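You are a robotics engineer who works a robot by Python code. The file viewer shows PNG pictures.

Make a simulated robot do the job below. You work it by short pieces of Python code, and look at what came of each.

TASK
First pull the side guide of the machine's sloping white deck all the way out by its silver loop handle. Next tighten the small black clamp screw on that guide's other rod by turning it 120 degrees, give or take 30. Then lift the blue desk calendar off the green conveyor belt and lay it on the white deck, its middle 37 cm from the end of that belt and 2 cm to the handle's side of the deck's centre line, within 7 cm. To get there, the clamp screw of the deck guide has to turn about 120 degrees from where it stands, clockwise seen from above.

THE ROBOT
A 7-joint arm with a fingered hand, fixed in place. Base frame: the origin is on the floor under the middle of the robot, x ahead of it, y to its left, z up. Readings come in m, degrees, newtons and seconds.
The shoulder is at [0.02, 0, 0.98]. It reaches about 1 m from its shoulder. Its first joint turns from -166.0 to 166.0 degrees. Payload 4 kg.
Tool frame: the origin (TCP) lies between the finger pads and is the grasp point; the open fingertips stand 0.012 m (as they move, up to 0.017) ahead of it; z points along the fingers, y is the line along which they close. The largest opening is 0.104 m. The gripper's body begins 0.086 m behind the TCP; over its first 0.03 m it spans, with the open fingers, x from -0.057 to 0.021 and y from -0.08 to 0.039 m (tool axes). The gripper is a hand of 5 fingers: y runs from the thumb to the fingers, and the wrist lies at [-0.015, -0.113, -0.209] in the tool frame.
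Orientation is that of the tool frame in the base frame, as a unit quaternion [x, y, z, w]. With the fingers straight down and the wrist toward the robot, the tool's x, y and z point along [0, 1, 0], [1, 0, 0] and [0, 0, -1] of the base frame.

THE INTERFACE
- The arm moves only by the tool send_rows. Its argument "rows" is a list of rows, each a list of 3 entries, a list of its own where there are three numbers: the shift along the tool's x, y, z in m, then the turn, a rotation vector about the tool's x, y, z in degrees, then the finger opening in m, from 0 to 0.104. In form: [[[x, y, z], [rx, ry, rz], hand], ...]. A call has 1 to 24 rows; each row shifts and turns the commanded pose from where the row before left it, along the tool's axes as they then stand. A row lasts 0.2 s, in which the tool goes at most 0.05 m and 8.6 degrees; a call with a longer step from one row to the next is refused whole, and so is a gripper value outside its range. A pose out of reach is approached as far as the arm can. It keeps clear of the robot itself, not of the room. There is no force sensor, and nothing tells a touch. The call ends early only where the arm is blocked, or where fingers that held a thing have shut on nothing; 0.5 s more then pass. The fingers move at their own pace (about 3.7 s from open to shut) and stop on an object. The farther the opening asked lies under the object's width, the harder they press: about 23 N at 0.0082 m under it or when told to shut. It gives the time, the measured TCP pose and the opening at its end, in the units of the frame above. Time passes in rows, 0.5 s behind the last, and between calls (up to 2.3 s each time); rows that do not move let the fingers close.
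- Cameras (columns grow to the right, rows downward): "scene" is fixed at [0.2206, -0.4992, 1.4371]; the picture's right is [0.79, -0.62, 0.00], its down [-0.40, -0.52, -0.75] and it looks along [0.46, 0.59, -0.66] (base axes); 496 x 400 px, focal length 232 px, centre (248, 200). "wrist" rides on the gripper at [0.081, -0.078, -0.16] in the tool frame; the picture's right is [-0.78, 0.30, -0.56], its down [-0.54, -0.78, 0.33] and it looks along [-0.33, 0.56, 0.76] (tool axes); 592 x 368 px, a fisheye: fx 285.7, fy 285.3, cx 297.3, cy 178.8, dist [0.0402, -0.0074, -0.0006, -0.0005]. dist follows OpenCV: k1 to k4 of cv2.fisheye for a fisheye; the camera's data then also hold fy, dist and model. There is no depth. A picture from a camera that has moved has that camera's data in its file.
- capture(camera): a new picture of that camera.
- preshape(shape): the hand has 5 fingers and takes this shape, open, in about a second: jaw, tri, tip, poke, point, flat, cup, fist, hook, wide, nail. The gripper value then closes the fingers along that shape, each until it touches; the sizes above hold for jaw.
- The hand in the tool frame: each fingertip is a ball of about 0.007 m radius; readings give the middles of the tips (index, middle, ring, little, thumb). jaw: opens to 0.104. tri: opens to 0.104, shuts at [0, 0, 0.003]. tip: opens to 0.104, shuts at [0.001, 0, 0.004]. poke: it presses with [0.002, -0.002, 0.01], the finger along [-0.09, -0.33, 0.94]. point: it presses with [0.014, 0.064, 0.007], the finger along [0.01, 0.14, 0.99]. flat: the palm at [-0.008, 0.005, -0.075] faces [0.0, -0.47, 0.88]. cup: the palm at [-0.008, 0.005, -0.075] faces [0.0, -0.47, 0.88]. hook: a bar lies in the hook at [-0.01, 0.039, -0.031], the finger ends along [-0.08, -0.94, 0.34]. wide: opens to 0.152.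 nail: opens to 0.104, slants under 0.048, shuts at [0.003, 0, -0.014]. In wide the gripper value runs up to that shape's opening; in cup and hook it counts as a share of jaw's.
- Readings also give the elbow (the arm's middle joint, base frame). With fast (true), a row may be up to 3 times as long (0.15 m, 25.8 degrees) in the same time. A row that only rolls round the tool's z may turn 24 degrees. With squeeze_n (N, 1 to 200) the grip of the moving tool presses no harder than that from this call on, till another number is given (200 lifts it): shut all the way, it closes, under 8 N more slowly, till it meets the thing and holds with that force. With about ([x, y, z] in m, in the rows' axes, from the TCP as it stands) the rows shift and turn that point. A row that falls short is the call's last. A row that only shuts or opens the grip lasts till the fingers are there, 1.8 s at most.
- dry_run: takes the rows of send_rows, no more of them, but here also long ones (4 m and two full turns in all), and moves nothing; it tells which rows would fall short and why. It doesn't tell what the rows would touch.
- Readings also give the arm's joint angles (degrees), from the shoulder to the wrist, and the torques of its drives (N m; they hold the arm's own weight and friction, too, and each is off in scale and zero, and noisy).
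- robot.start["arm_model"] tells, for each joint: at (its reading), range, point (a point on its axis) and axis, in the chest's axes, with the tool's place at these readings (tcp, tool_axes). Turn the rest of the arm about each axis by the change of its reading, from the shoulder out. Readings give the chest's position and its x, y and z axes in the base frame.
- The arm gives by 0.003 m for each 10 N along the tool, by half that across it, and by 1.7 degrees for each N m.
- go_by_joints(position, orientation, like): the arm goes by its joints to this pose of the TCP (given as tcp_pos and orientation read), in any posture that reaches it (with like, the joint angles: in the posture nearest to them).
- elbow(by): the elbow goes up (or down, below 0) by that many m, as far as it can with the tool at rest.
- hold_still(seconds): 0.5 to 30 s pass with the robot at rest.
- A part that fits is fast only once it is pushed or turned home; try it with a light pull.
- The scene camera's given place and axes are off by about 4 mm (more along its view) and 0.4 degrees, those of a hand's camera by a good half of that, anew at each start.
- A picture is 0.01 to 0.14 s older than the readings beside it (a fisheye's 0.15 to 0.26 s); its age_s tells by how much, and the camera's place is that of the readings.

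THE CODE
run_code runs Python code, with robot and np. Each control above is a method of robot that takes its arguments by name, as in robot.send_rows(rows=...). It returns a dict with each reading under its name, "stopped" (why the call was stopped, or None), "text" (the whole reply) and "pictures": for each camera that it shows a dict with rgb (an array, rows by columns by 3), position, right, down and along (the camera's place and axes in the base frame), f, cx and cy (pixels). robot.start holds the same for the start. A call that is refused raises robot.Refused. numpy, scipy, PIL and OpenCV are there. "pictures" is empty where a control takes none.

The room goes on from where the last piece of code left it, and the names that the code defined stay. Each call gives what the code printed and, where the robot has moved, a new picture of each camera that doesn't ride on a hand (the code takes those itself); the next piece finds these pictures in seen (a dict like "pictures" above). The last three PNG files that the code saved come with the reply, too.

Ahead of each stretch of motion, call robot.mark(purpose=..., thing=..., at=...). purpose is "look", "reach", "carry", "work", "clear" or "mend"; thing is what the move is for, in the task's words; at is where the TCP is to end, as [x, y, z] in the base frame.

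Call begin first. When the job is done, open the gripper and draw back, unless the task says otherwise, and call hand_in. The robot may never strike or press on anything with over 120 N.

Request:
begin()

```text
The code runs in /workdir/runs/start0.
t: 0.0
tcp_pos: [0.3357, 0.271, 1.1825]
orientation: [0.707, 0.707, 0.0, 0.0]
finger_gap: 0.1037
shape: jaw
fingertips: [[0.006, 0.0579, 0.003], [-0.0109, 0.0587, 0.0043], [-0.0281, 0.0592, -0.0008], [-0.0428, 0.0576, -0.0186], [-0.0001, -0.0593, 0.0014]]
joint angles: [17.7, -16.0, 53.7, 92.4, -9.9, 67.5, 39.7]
joint torques: [-0.41, -0.13, -2.54, -7.27, -0.45, -0.45, -0.1]
elbow: [-0.0813, 0.0326, 1.3455]
chest position: [0.0004, 0.0001, 0.979]
chest axes: [[1.0, 0.0, 0.0], [0.0, 1.0, 0.0], [0.0, 0.0, 1.0]]
at 0 s; pictures: scene
```

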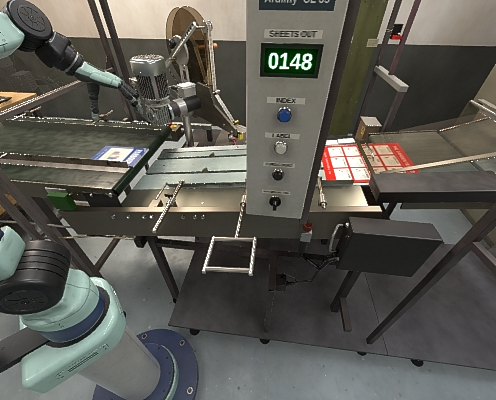

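```python
import cv2, json
from PIL import Image
print(robot.start.keys())
print(robot.start['text'])
print(robot.start['arm_model'])
s=robot.capture(camera='scene')['pictures']['scene']
w=robot.capture(camera='wrist')['pictures']['wrist']
for p in (s,w): print({k:v for k,v in p.items() if k!='rgb'})
def save(im,name,sc=3,box=None):
    if box is not None:
        im=im[box[1]:box[3],box[0]:box[2]]
    Image.fromarray(im).resize((int(im.shape[1]*sc),int(im.shape[0]*sc)),Image.BICUBIC).save(name)
save(s['rgb'],'s0.png',3); save(w['rgb'],'w0.png',2.5)
save(s['rgb'],'s0z.png',7,(80,120,280,290))
```

```text
dict_keys(['stopped', 'text', 't', 'tcp_pos', 'orientation', 'finger_gap', 'shape', 'fingertips', 'joint angles', 'joint torques', 'elbow', 'chest position', 'chest axes', 'pictures', 'arm_model'])
t: 0.0
tcp_pos: [0.3357, 0.271, 1.1825]
orientation: [0.707, 0.707, 0.0, 0.0]
finger_gap: 0.1037
shape: jaw
fingertips: [[0.006, 0.0579, 0.003], [-0.0109, 0.0587, 0.0043], [-0.0281, 0.0592, -0.0008], [-0.0428, 0.0576, -0.0186], [-0.0001, -0.0593, 0.0014]]
joint angles: [17.7, -16.0, 53.7, 92.4, -9.9, 67.5, 39.7]
joint torques: [-0.41, -0.13, -2.54, -7.27, -0.45, -0.45, -0.1]
elbow: [-0.0813, 0.0326, 1.3455]
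chest position: [0.0004, 0.0001, 0.979]
chest axes: [[1.0, 0.0, 0.0], [0.0, 1.0, 0.0], [0.0, 0.0, 1.0]]
{'at': [17.71, -16.02, 53.73, 92.44, -9.87, 67.54, 39.75], 'range': [[-164.0, 164.0], [-84.0, 118.0], [-147.0, 147.0], [2.0, 152.0], [-164.0, 164.0], [-115.0, 115.0], [-172.0, 172.0]], 'point': [[0.02, 0.0, -0.19], [0.02, 0.0, 0.0], [-0.01, 0.0096, 0.1096], [-0.0799, 0.0319, 0.3652], [0.017, 0.1038, 0.3801], [0.2231, 0.2565, 0.4117], [0.2652, 0.2565, 0.3558]], 'axis': [[0.0, 0.0, -1.0], [0.3042, 0.9526, 0.0], [-0.2629, 0.084, 0.9612], [-0.5583, 0.7993, -0.2226], [0.7974, 0.591, 0.1223], [-0.5107, 0.7687, -0.385], [0.6017, -0.0003, -0.7987]], 'slides': [False, False, False, False, False, False, False], 'tcp': [0.3365, 0.2714, 0.2025], 'tool_axes': [[0.0, 1.0, -0.0004], [1.0, 0.0, -0.0001], [-0.0001, -0.0004, -1.0]]}
{'position': array([ 0.2206, -0.4992,  1.4371]), 'right': array([ 0.7881, -0.6155,  0.    ]), 'down': array([-0.4047, -0.5181, -0.7535]), 'along': array([ 0.4638,  0.5939, -0.6574]), 'f': 232.2, 'cx': 248.0, 'cy': 200.0, 'age_s': 0.113}
{'position': array([0.2576, 0.3515, 1.3414]), 'right': array([ 0.2959, -0.7752,  0.5582]), 'down': array([-0.7765, -0.5355, -0.332 ]), 'along': array([ 0.5562, -0.3353, -0.7604]), 'f': 285.7, 'cx': 297.3, 'cy': 178.8, 'fy': 285.3, 'dist': array([ 0.0402, -0.0074, -0.0006, -0.0005]), 'model': 'fisheye', 'age_s': 0.179}
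at 0 s; pictures: s0.png, w0.png, s0z.png
```

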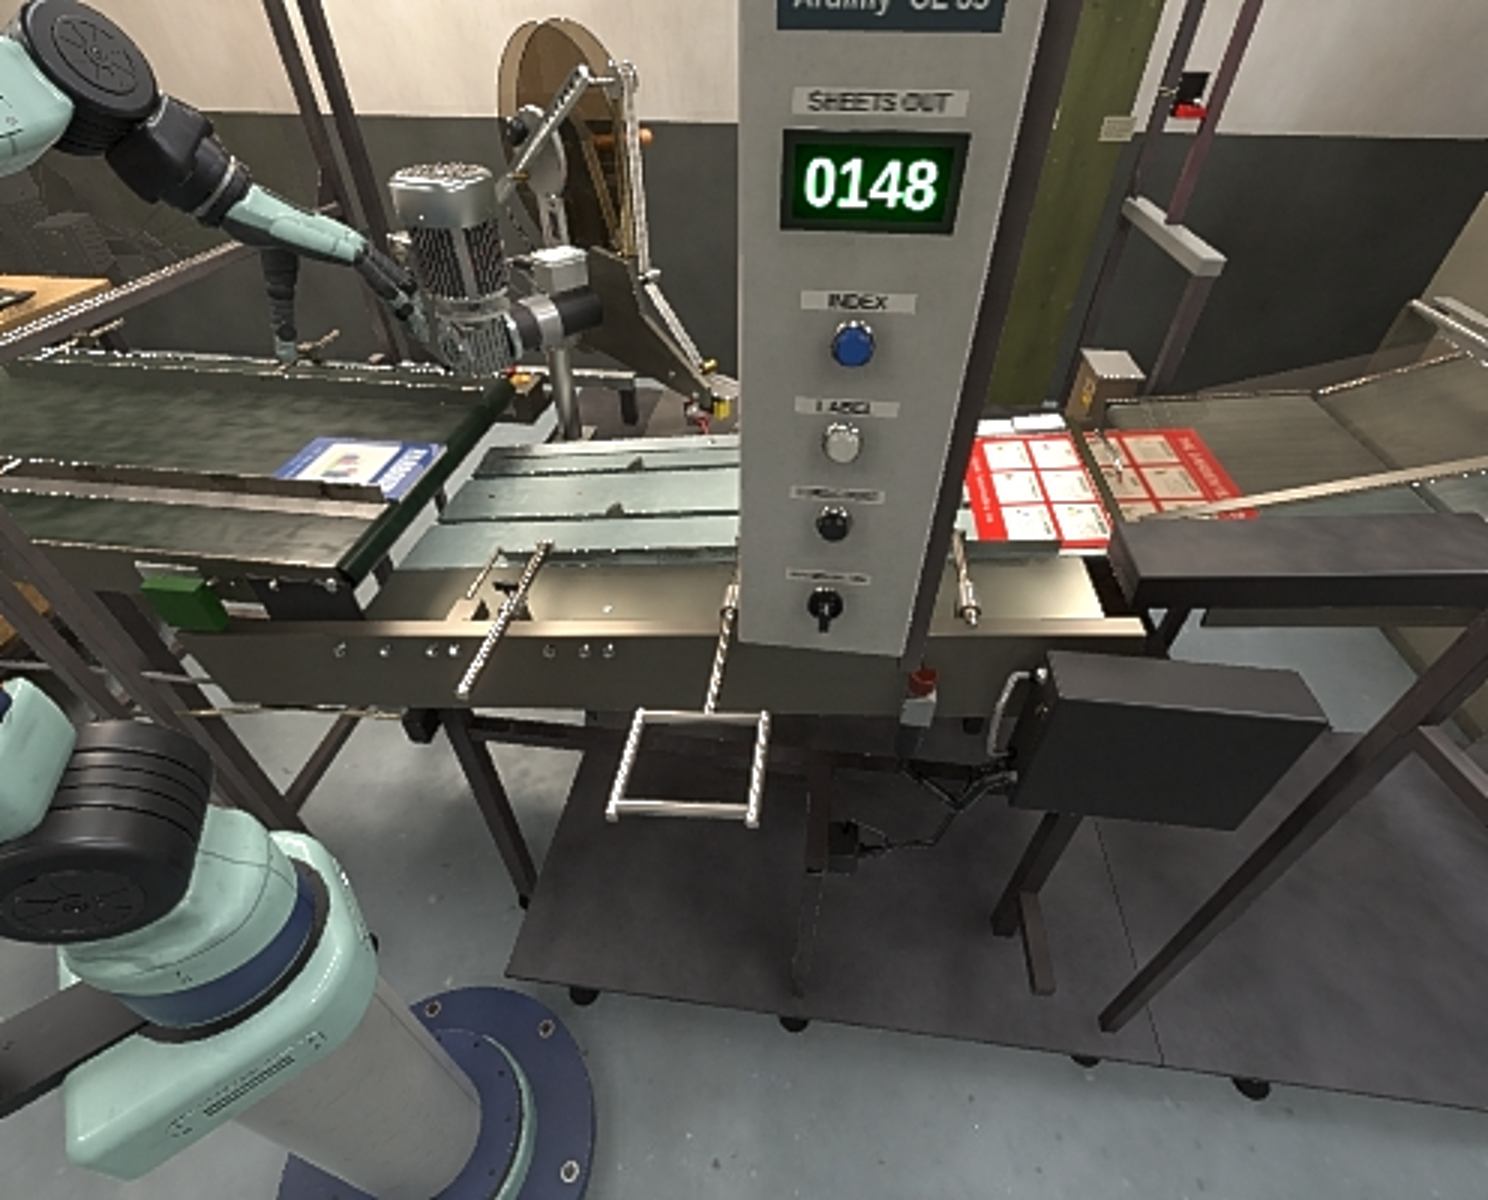

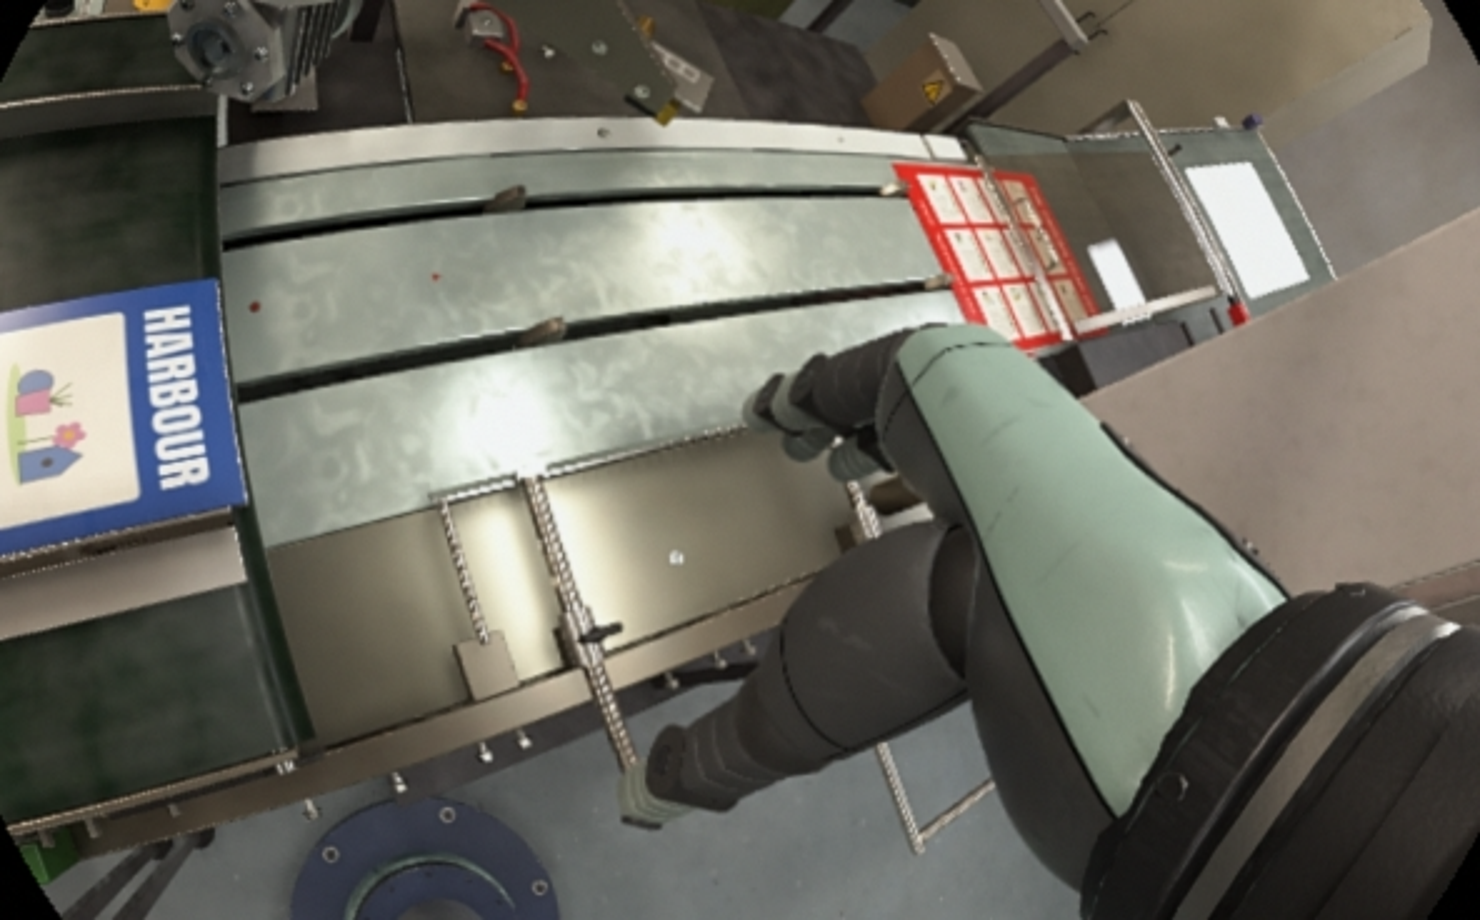

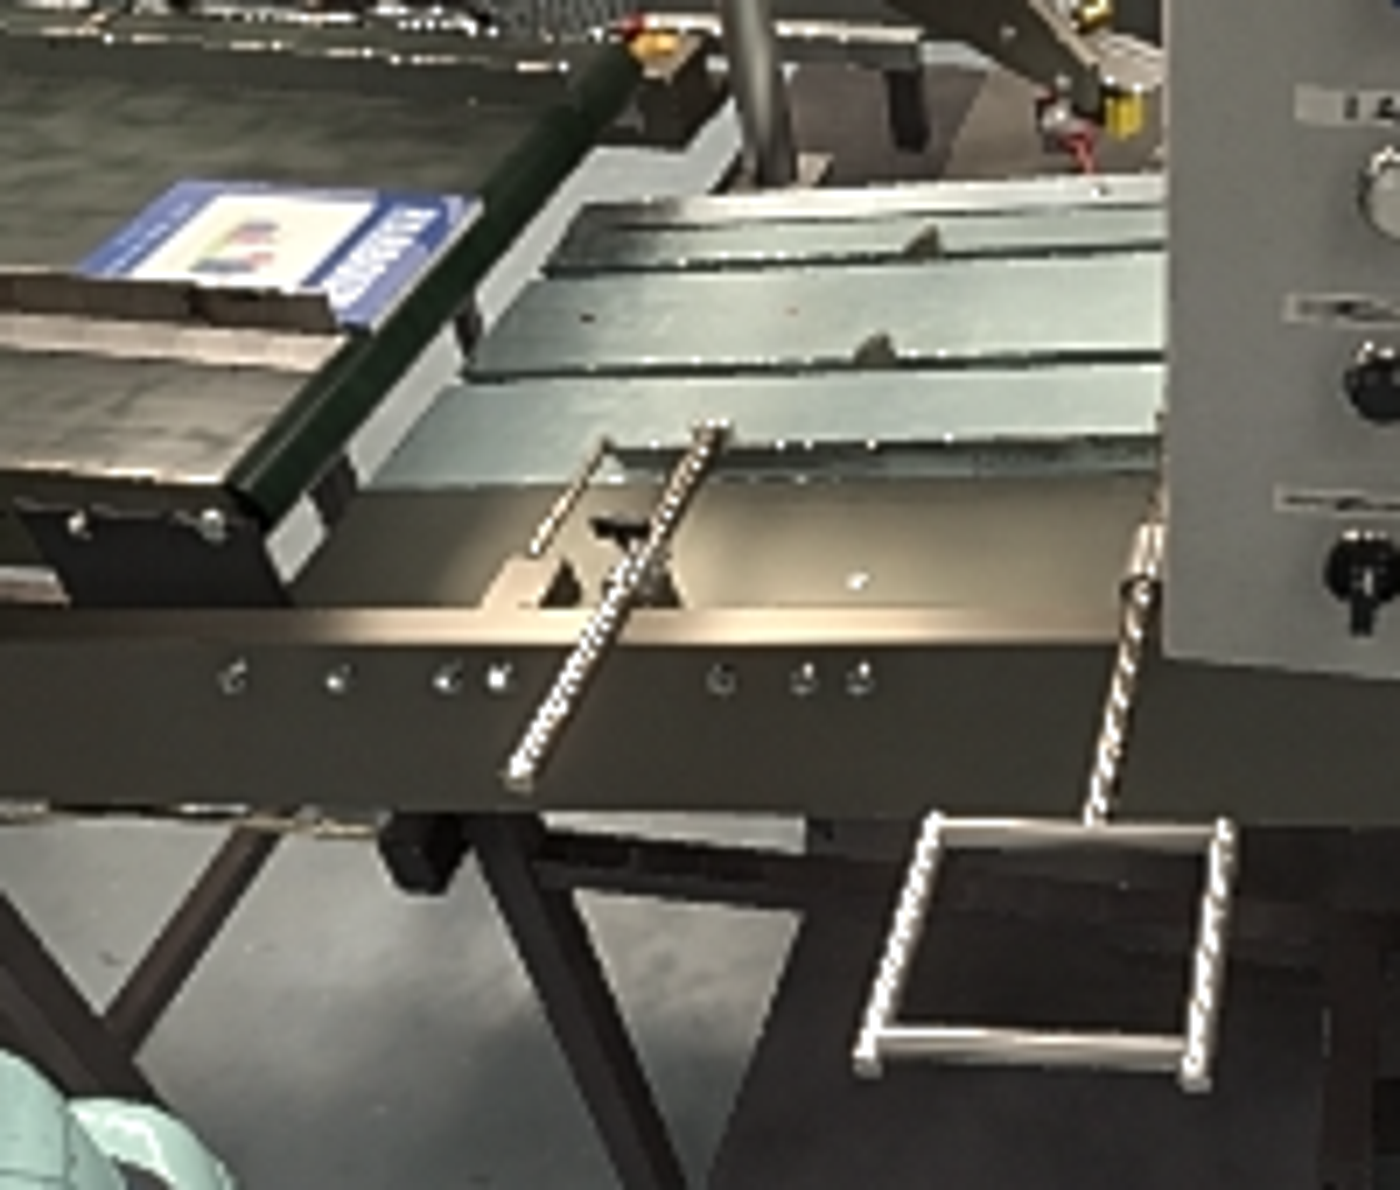

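```python
from scipy.spatial.transform import Rotation as Rot
def ray(p,u,v):
    if p.get('model')=='fisheye':
        K=np.array([[p['f'],0,p['cx']],[0,p['fy'],p['cy']],[0,0,1]])
        xd=(u-p['cx'])/p['f']; yd=(v-p['cy'])/p['fy']; td=np.hypot(xd,yd); k=p['dist']; th=td
        for _ in range(30):
            th=td/(1+k[0]*th**2+k[1]*th**4+k[2]*th**6+k[3]*th**8)
        d=np.array([xd/max(td,1e-9)*np.sin(th),yd/max(td,1e-9)*np.sin(th),np.cos(th)])
    else:
        d=np.array([(u-p['cx'])/p['f'],(v-p['cy'])/p['f'],1])
    d=d[0]*np.array(p['right'])+d[1]*np.array(p['down'])+d[2]*np.array(p['along'])
    return np.array(p['position']),d/np.linalg.norm(d)
def proj(p,X):
    X=np.atleast_2d(X)-p['position']
    c=np.stack([X@p['right'],X@p['down'],X@p['along']],1)
    if p.get('model')=='fisheye':
        r=np.hypot(c[:,0],c[:,1]); th=np.arctan2(r,c[:,2]); k=p['dist']
        td=th*(1+k[0]*th**2+k[1]*th**4+k[2]*th**6+k[3]*th**8)
        r=np.maximum(r,1e-9)
        return np.stack([p['cx']+p['f']*td*c[:,0]/r,p['cy']+p['fy']*td*c[:,1]/r],1)
    return np.stack([p['cx']+p['f']*c[:,0]/c[:,2],p['cy']+p['f']*c[:,1]/c[:,2]],1)
def tri(*obs):
    A=np.zeros((3,3));b=np.zeros(3);rs=[]
    for p,u,v in obs:
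        o,d=ray(p,u,v);M=np.eye(3)-np.outer(d,d);A+=M;b+=M@o;rs.append((o,M))
    X=np.linalg.solve(A,b)
    return X,[round(float(np.linalg.norm(M@(X-o))),4) for o,M in rs]
def onz(p,u,v,z):
    o,d=ray(p,u,v);return o+d*(z-o[2])/d[2]
def crop(p,box,name,sc=8,step=10,pts=None,gamma=1.0):
    im=p['rgb'][box[1]:box[3],box[0]:box[2]]
    if gamma!=1: im=(255*(im/255.)**gamma).astype(np.uint8)
    im=cv2.resize(im,None,fx=sc,fy=sc,interpolation=cv2.INTER_CUBIC).copy()
    for u in range((box[0]+step-1)//step*step,box[2],step):
        x=int((u-box[0]+.5)*sc);cv2.line(im,(x,0),(x,10),(255,255,0),1);cv2.putText(im,str(u),(x-12,22),0,.4,(255,255,0),1)
        for v in range((box[1]+step-1)//step*step,box[3],step):
            cv2.circle(im,(x,int((v-box[1]+.5)*sc)),1,(0,255,255),-1)
    for v in range((box[1]+step-1)//step*step,box[3],step):
        y=int((v-box[1]+.5)*sc);cv2.line(im,(0,y),(10,y),(255,255,0),1);cv2.putText(im,str(v),(12,y+4),0,.4,(255,255,0),1)
    if pts is not None:
        for u,v in proj(p,np.array(pts)):
            cv2.circle(im,(int((u-box[0]+.5)*sc),int((v-box[1]+.5)*sc)),3,(255,0,255),-1)
    Image.fromarray(im).save(name)
s0,w0=s,w
np.set_printoptions(precision=4,suppress=True)
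crop(w0,(160,170,300,330),'a.png',8)
crop(w0,(0,90,160,270),'b.png',7)
crop(s0,(140,170,200,240),'c.png',16,5)
def Z(u,v): return (s0,80+u/7-.5,120+v/7-.5)
def W(u,v): return (w0,u/2.5-.5,v/2.5-.5)
for n,a,b in [('handle near-left',Z(866,1062),W(918,848)),('rod2 end',Z(517,775),W(630,768)),('rod2 guide',Z(712,430),W(530,473)),('screw',Z(620,528),W(600,632)),
 ('lug near',Z(885,338),W(560,320)),('lug far',Z(935,228),W(522,187)),('red dot',Z(587,317),W(254,307)),('red2',Z(793,311),W(435,277)),('cal far',Z(482,198),W(217,279)),('cal near',Z(370,325),W(245,503)),('white dot',Z(857,581),W(676,557)),('guide end',Z(606,444),W(432,494)),('yellow',Z(1125,130),W(662,122)),('belt screw',Z(210,522),W(286,768))]:
    print(n,*tri(a,b))
```

```text
handle near-left [ 0.3399 -0.1505  0.8778] [0.0011, 0.0011]
rod2 end [0.3079 0.123  0.8345] [0.0155, 0.0155]
rod2 guide [0.4828 0.2924 0.8572] [0.001, 0.001]
screw [0.3934 0.2027 0.8865] [0.0002, 0.0002]
lug near [0.6239 0.334  0.8438] [0.0012, 0.0012]
lug far [0.7233 0.4336 0.8457] [0.002, 0.002]
red dot [0.4975 0.5523 0.7994] [0.0023, 0.0023]
red2 [0.6092 0.4453 0.8141] [0.0022, 0.0022]
cal far [0.4492 0.5429 0.914 ] [0.0033, 0.0033]
cal near [0.3437 0.439  0.9112] [0.0025, 0.0025]
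white dot [0.4978 0.1492 0.83  ] [0.0007, 0.0007]
guide end [0.4347 0.3459 0.8379] [0.0003, 0.0003]
yellow [0.8461 0.3666 0.9094] [0.0032, 0.0032]
belt screw [0.2233 0.3454 0.8839] [0.0008, 0.0008]
at 0 s; pictures: a.png, b.png, c.png
```

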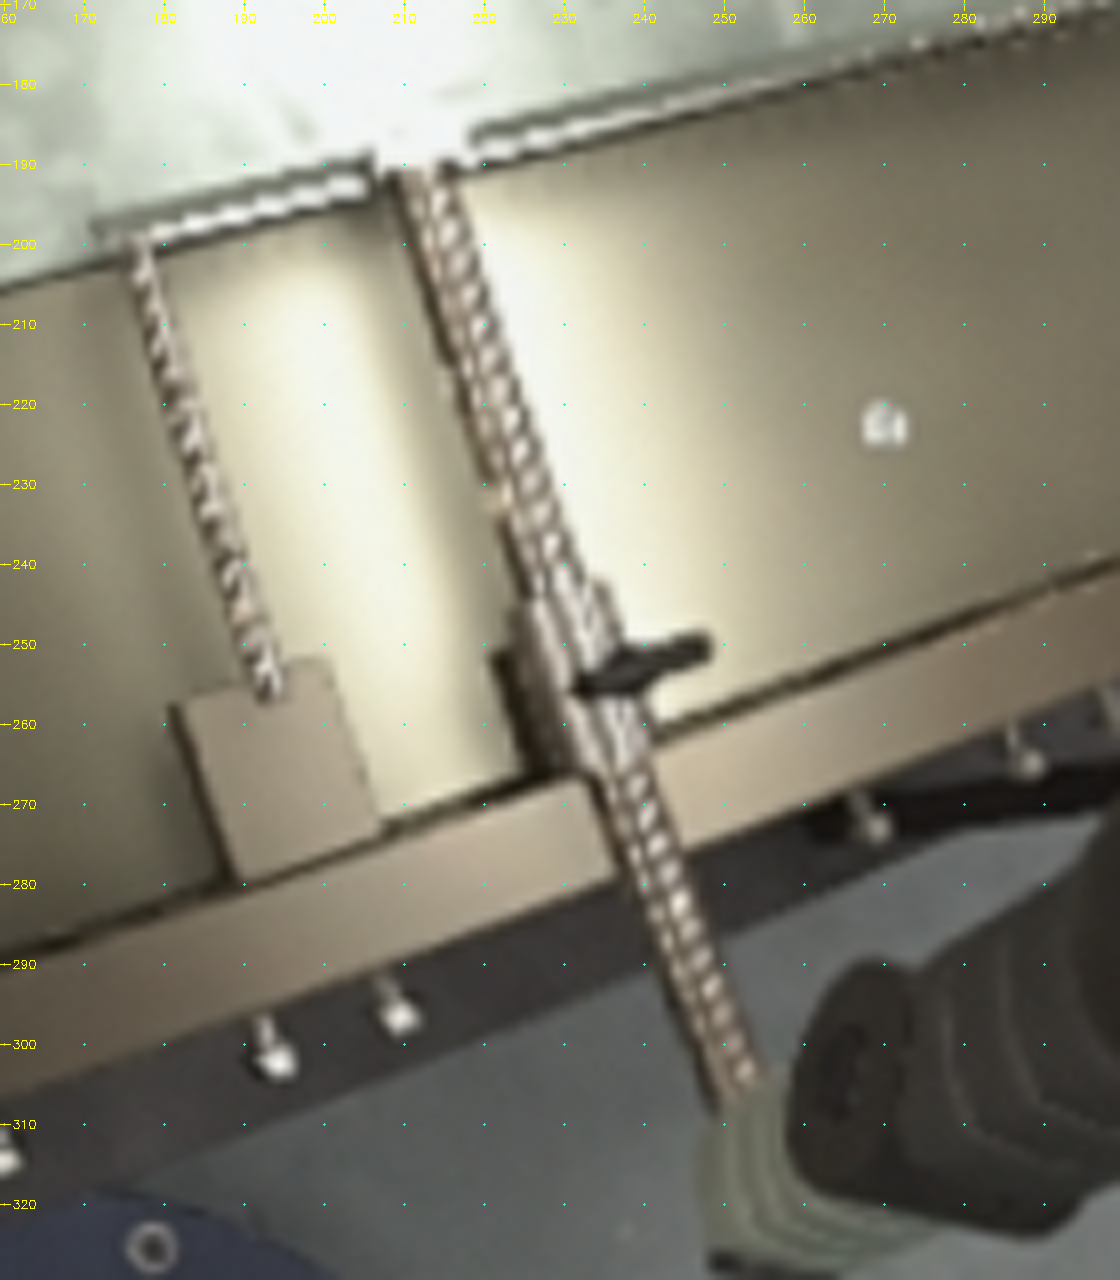

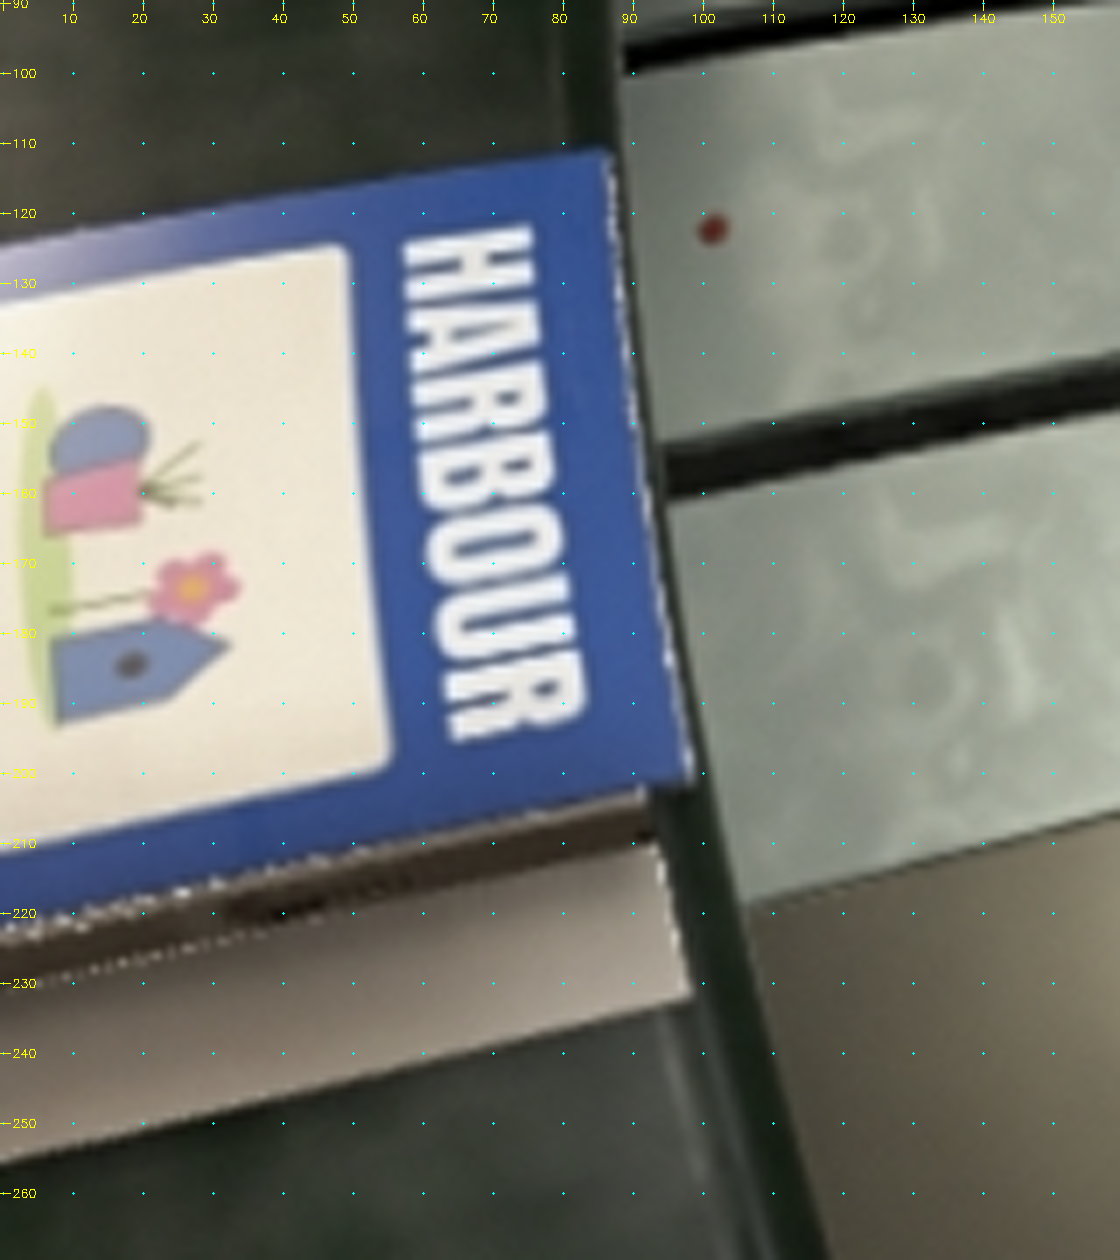

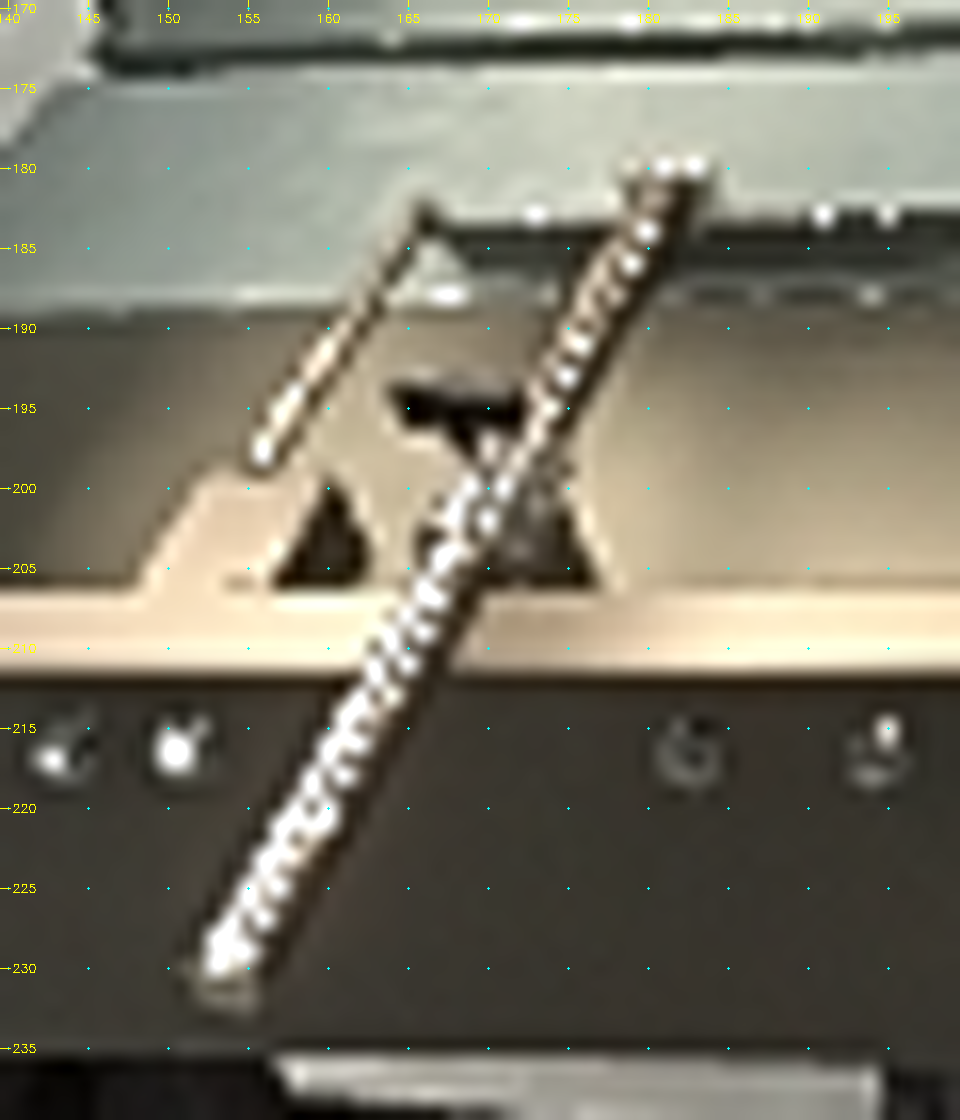

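```python
for n,a in [('nl',Z(868,1055)),('nr',Z(1197,1068)),('fl',Z(934,826)),('fr',Z(1224,830)),('rod at handle',Z(1098,820)),('rod sleeve',Z(1138,595)),('bar l',Z(875,1038)),('bar r',Z(1198,1052))]:
    print(n,onz(*a,0.878))
for n,a in [('rod2 end',Z(517,772)),('rod2 g',Z(712,432))]:
    print(n,onz(*a,0.857))
for n,a in [('rod2 end',(w0,251.5,306)),('rod2 g',(w0,213,192))]:
    print(n,onz(*a,0.857))
crop(s0,(190,180,280,290),'a.png',11,5)
crop(w0,(300,170,420,360),'b.png',7,10,gamma=.7)
crop(s0,(220,100,400,260),'c.png',7,10)
```

```text
nl [ 0.3408 -0.1486  0.878 ]
nr [ 0.4381 -0.2317  0.878 ]
fl [ 0.4211 -0.0663  0.878 ]
fr [ 0.5206 -0.1469  0.878 ]
rod at handle [ 0.4802 -0.1081  0.878 ]
rod sleeve [ 0.5832 -0.0004  0.878 ]
bar l [ 0.3468 -0.1436  0.878 ]
bar r [ 0.4427 -0.2264  0.878 ]
rod2 end [0.2903 0.0996 0.857 ]
rod2 g [0.4831 0.2914 0.857 ]
rod2 end [0.3217 0.1329 0.857 ]
rod2 g [0.4778 0.287  0.857 ]
at 0 s; pictures: a.png, b.png, c.png
```

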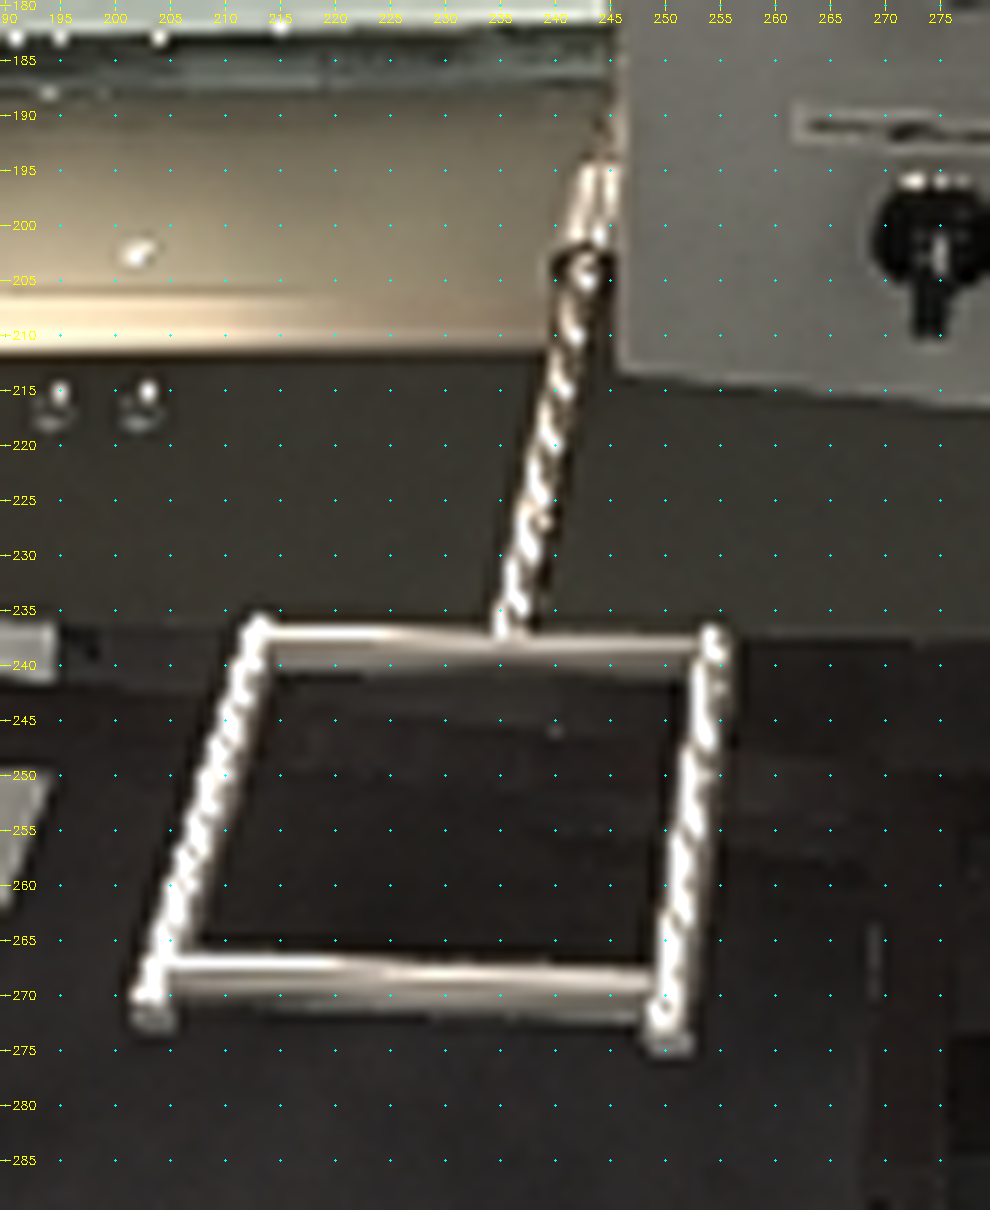

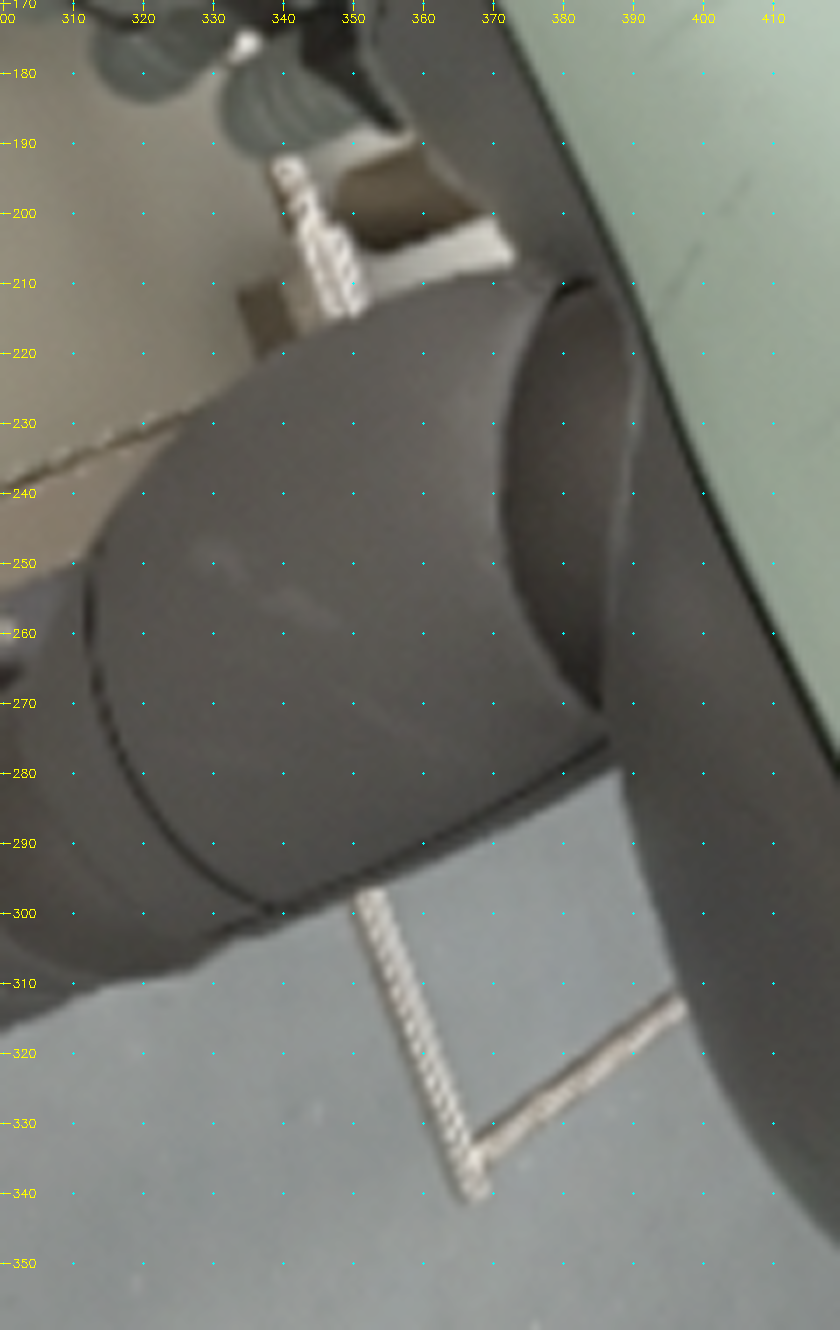

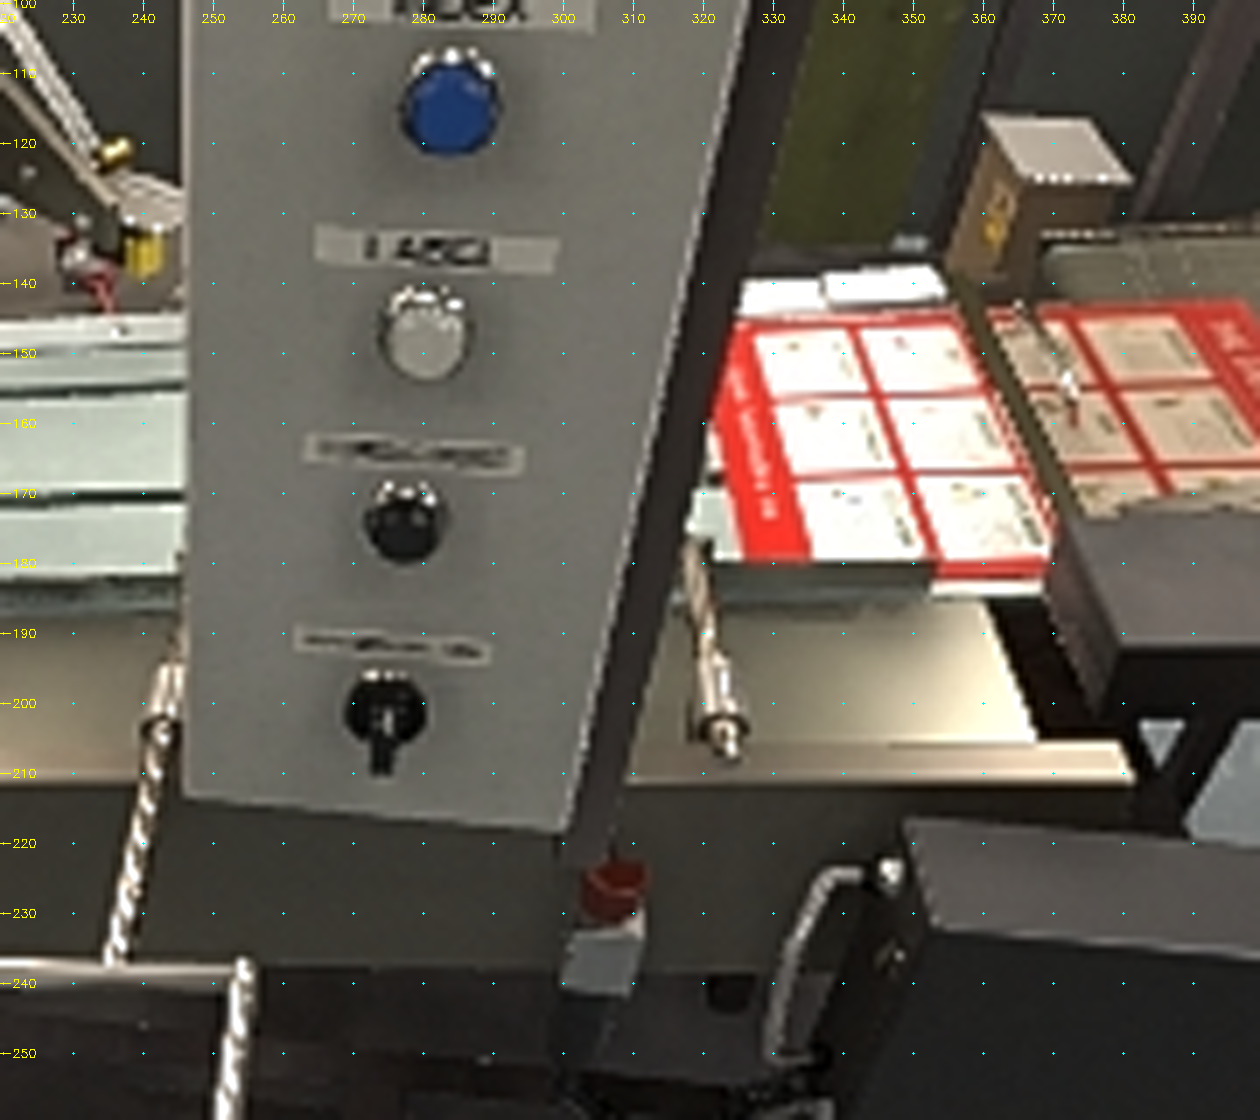

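```python
ang=np.radians(45.0)
V=np.array([np.cos(ang),np.sin(ang),0]);U=np.array([np.sin(ang),-np.cos(ang),0]);ZZ=np.array([0,0,1.])
MM=np.stack([U,V,ZZ],1)
def m(X): return np.array(X)@MM
def b(*X): return MM@np.array(X if len(X)==3 else X[0])
def onv(p,u,v,vv):
    o,d=ray(p,u,v);return o+d*(vv-o@V)/(d@V)
def onu(p,u,v,uu):
    o,d=ray(p,u,v);return o+d*(uu-o@U)/(d@U)
for a in [W(1090,396),W(1250,320),W(1475,212),W(1400,588),W(1475,563),W(1440,606),(s0,246,20),(s0,246,120),(s0,245.7,213),(s0,300,218),(s0,326,100)]:
    o,d=ray(*a); print(m(o),m(d),np.degrees(np.arctan2(m(d)[1],m(d)[0])))
def xy(a,c):
    o1,d1=map(m,ray(*a));o2,d2=map(m,ray(*c))
    t=np.linalg.solve(np.stack([d1[:2],-d2[:2]],1),(o2-o1)[:2]);return o1+t[0]*d1,o2+t[1]*d2
print(xy(W(1400,588),(s0,245.7,213)))
print(xy(W(1250,320),(s0,245.7,213)))
X,e=tri((s0,204.3,268.7),(w0,366,336.5));print(m(X),e)
vb=m(X)[1]
print(m(onv(s0,250.5,270.5,vb)),m(onv(s0,227,269.5,vb)))
X,e=tri((s0,244,194.5),(w0,345,202));print('sleeve',m(X),e)
for n,a,c in [('screw',Z(620,528),W(600,632)),('lug near',Z(885,338),W(560,320)),('lug far',Z(935,228),W(522,187)),('red dot',Z(587,317),W(254,307)),('red2',Z(793,311),W(435,277)),('cal far',Z(482,198),W(217,279)),('cal near',Z(370,325),W(245,503)),('white dot',Z(857,581),W(676,557)),('guide end',Z(606,444),W(432,494)),('yellow',Z(1125,130),W(662,122)),('belt screw',Z(210,522),W(286,768))]:
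    X,e=tri(a,c);print(n,m(X),e)
def ortho(p,zf,ur,vr,res,name,gamma=1,grid=0.05):
    us=np.arange(ur[0],ur[1],res);vs=np.arange(vr[1],vr[0],-res)
    uu,vv=np.meshgrid(us,vs);zz=zf(uu) if callable(zf) else uu*0+zf
    P=np.stack([uu,vv,zz],-1).reshape(-1,3)@MM.T
    q=proj(p,P).astype(np.float32).reshape(len(vs),len(us),2)
    im=cv2.remap(p['rgb'],q[...,0],q[...,1],cv2.INTER_CUBIC)
    im=(255*(im/255.)**gamma).astype(np.uint8)
    for u in np.arange(np.ceil(ur[0]/grid)*grid,ur[1],grid):
        x=int(round((u-ur[0])/res));cv2.putText(im,'%.2f'%u,(x-15,12),0,.4,(255,255,0),1)
        for v in np.arange(np.ceil(vr[0]/grid)*grid,vr[1],grid):
            y=int(round((vr[1]-v)/res));cv2.circle(im,(x,y),2,(255,0,255),-1);cv2.putText(im,'%.2f'%v,(0,y+4),0,.4,(255,255,0),1)
    if name: Image.fromarray(im).save(name)
    return im
deck=lambda u:0.803+0.095*u
ortho(w0,deck,(-.3,1.0),(0.1,1.1),.001,'a.png')
ortho(s0,0.912,(-.5,.3),(0.3,1.1),.001,'b.png')
crop(s0,(80,125,175,200),'c.png',13,5)
```

```text
[-0.0664  0.4307  1.3414] [ 0.9186  0.0468 -0.3923] 2.9138048251450868
[-0.0664  0.4307  1.3414] [ 0.9851  0.052  -0.164 ] 3.0229807229228225
[-0.0664  0.4307  1.3414] [0.9857 0.0475 0.1616] 2.756922766061997
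[-0.0664  0.4307  1.3414] [ 0.9433 -0.3201 -0.0877] -18.742721861244313
[-0.0664  0.4307  1.3414] [ 0.9474 -0.3199  0.0128] -18.66048151115993
[-0.0664  0.4307  1.3414] [ 0.9345 -0.3534 -0.0423] -20.716728710773957
[ 0.509  -0.197   1.4371] [-0.1286  0.99   -0.0579] 97.40034346519765
[ 0.509  -0.197   1.4371] [-0.1212  0.9186 -0.3761] 97.5143267351783
[ 0.509  -0.197   1.4371] [-0.0972  0.709  -0.6985] 97.80440093402318
[ 0.509  -0.197   1.4371] [ 0.1328  0.7051 -0.6965] 79.3335608380293
[ 0.509  -0.197   1.4371] [ 0.1816  0.939  -0.2922] 79.05691797820704
(array([0.4468, 0.2566, 1.2937]), array([0.4468, 0.2566, 0.9903]))
(array([0.4194, 0.4564, 1.2605]), array([0.4194, 0.4564, 0.7935]))
[0.3472 0.1406 0.8785] [0.0002, 0.0002]
[0.4741 0.1406 0.8942] [0.4106 0.1406 0.8866]
sleeve [0.4143 0.4463 0.8951] [0.0015, 0.0015]
screw [0.1349 0.4215 0.8865] [0.0002, 0.0002]
lug near [0.205  0.6773 0.8438] [0.0012, 0.0012]
lug far [0.2049 0.818  0.8457] [0.002, 0.002]
red dot [-0.0388  0.7423  0.7994] [0.0023, 0.0023]
red2 [0.1159 0.7456 0.8141] [0.0022, 0.0022]
cal far [-0.0663  0.7016  0.914 ] [0.0033, 0.0033]
cal near [-0.0674  0.5535  0.9112] [0.0025, 0.0025]
white dot [0.2466 0.4575 0.83  ] [0.0007, 0.0007]
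guide end [0.0628 0.5519 0.8379] [0.0003, 0.0003]
yellow [0.339  0.8575 0.9094] [0.0032, 0.0032]
belt screw [-0.0863  0.4022  0.8839] [0.0008, 0.0008]
at 0 s; pictures: a.png, b.png, c.png
```

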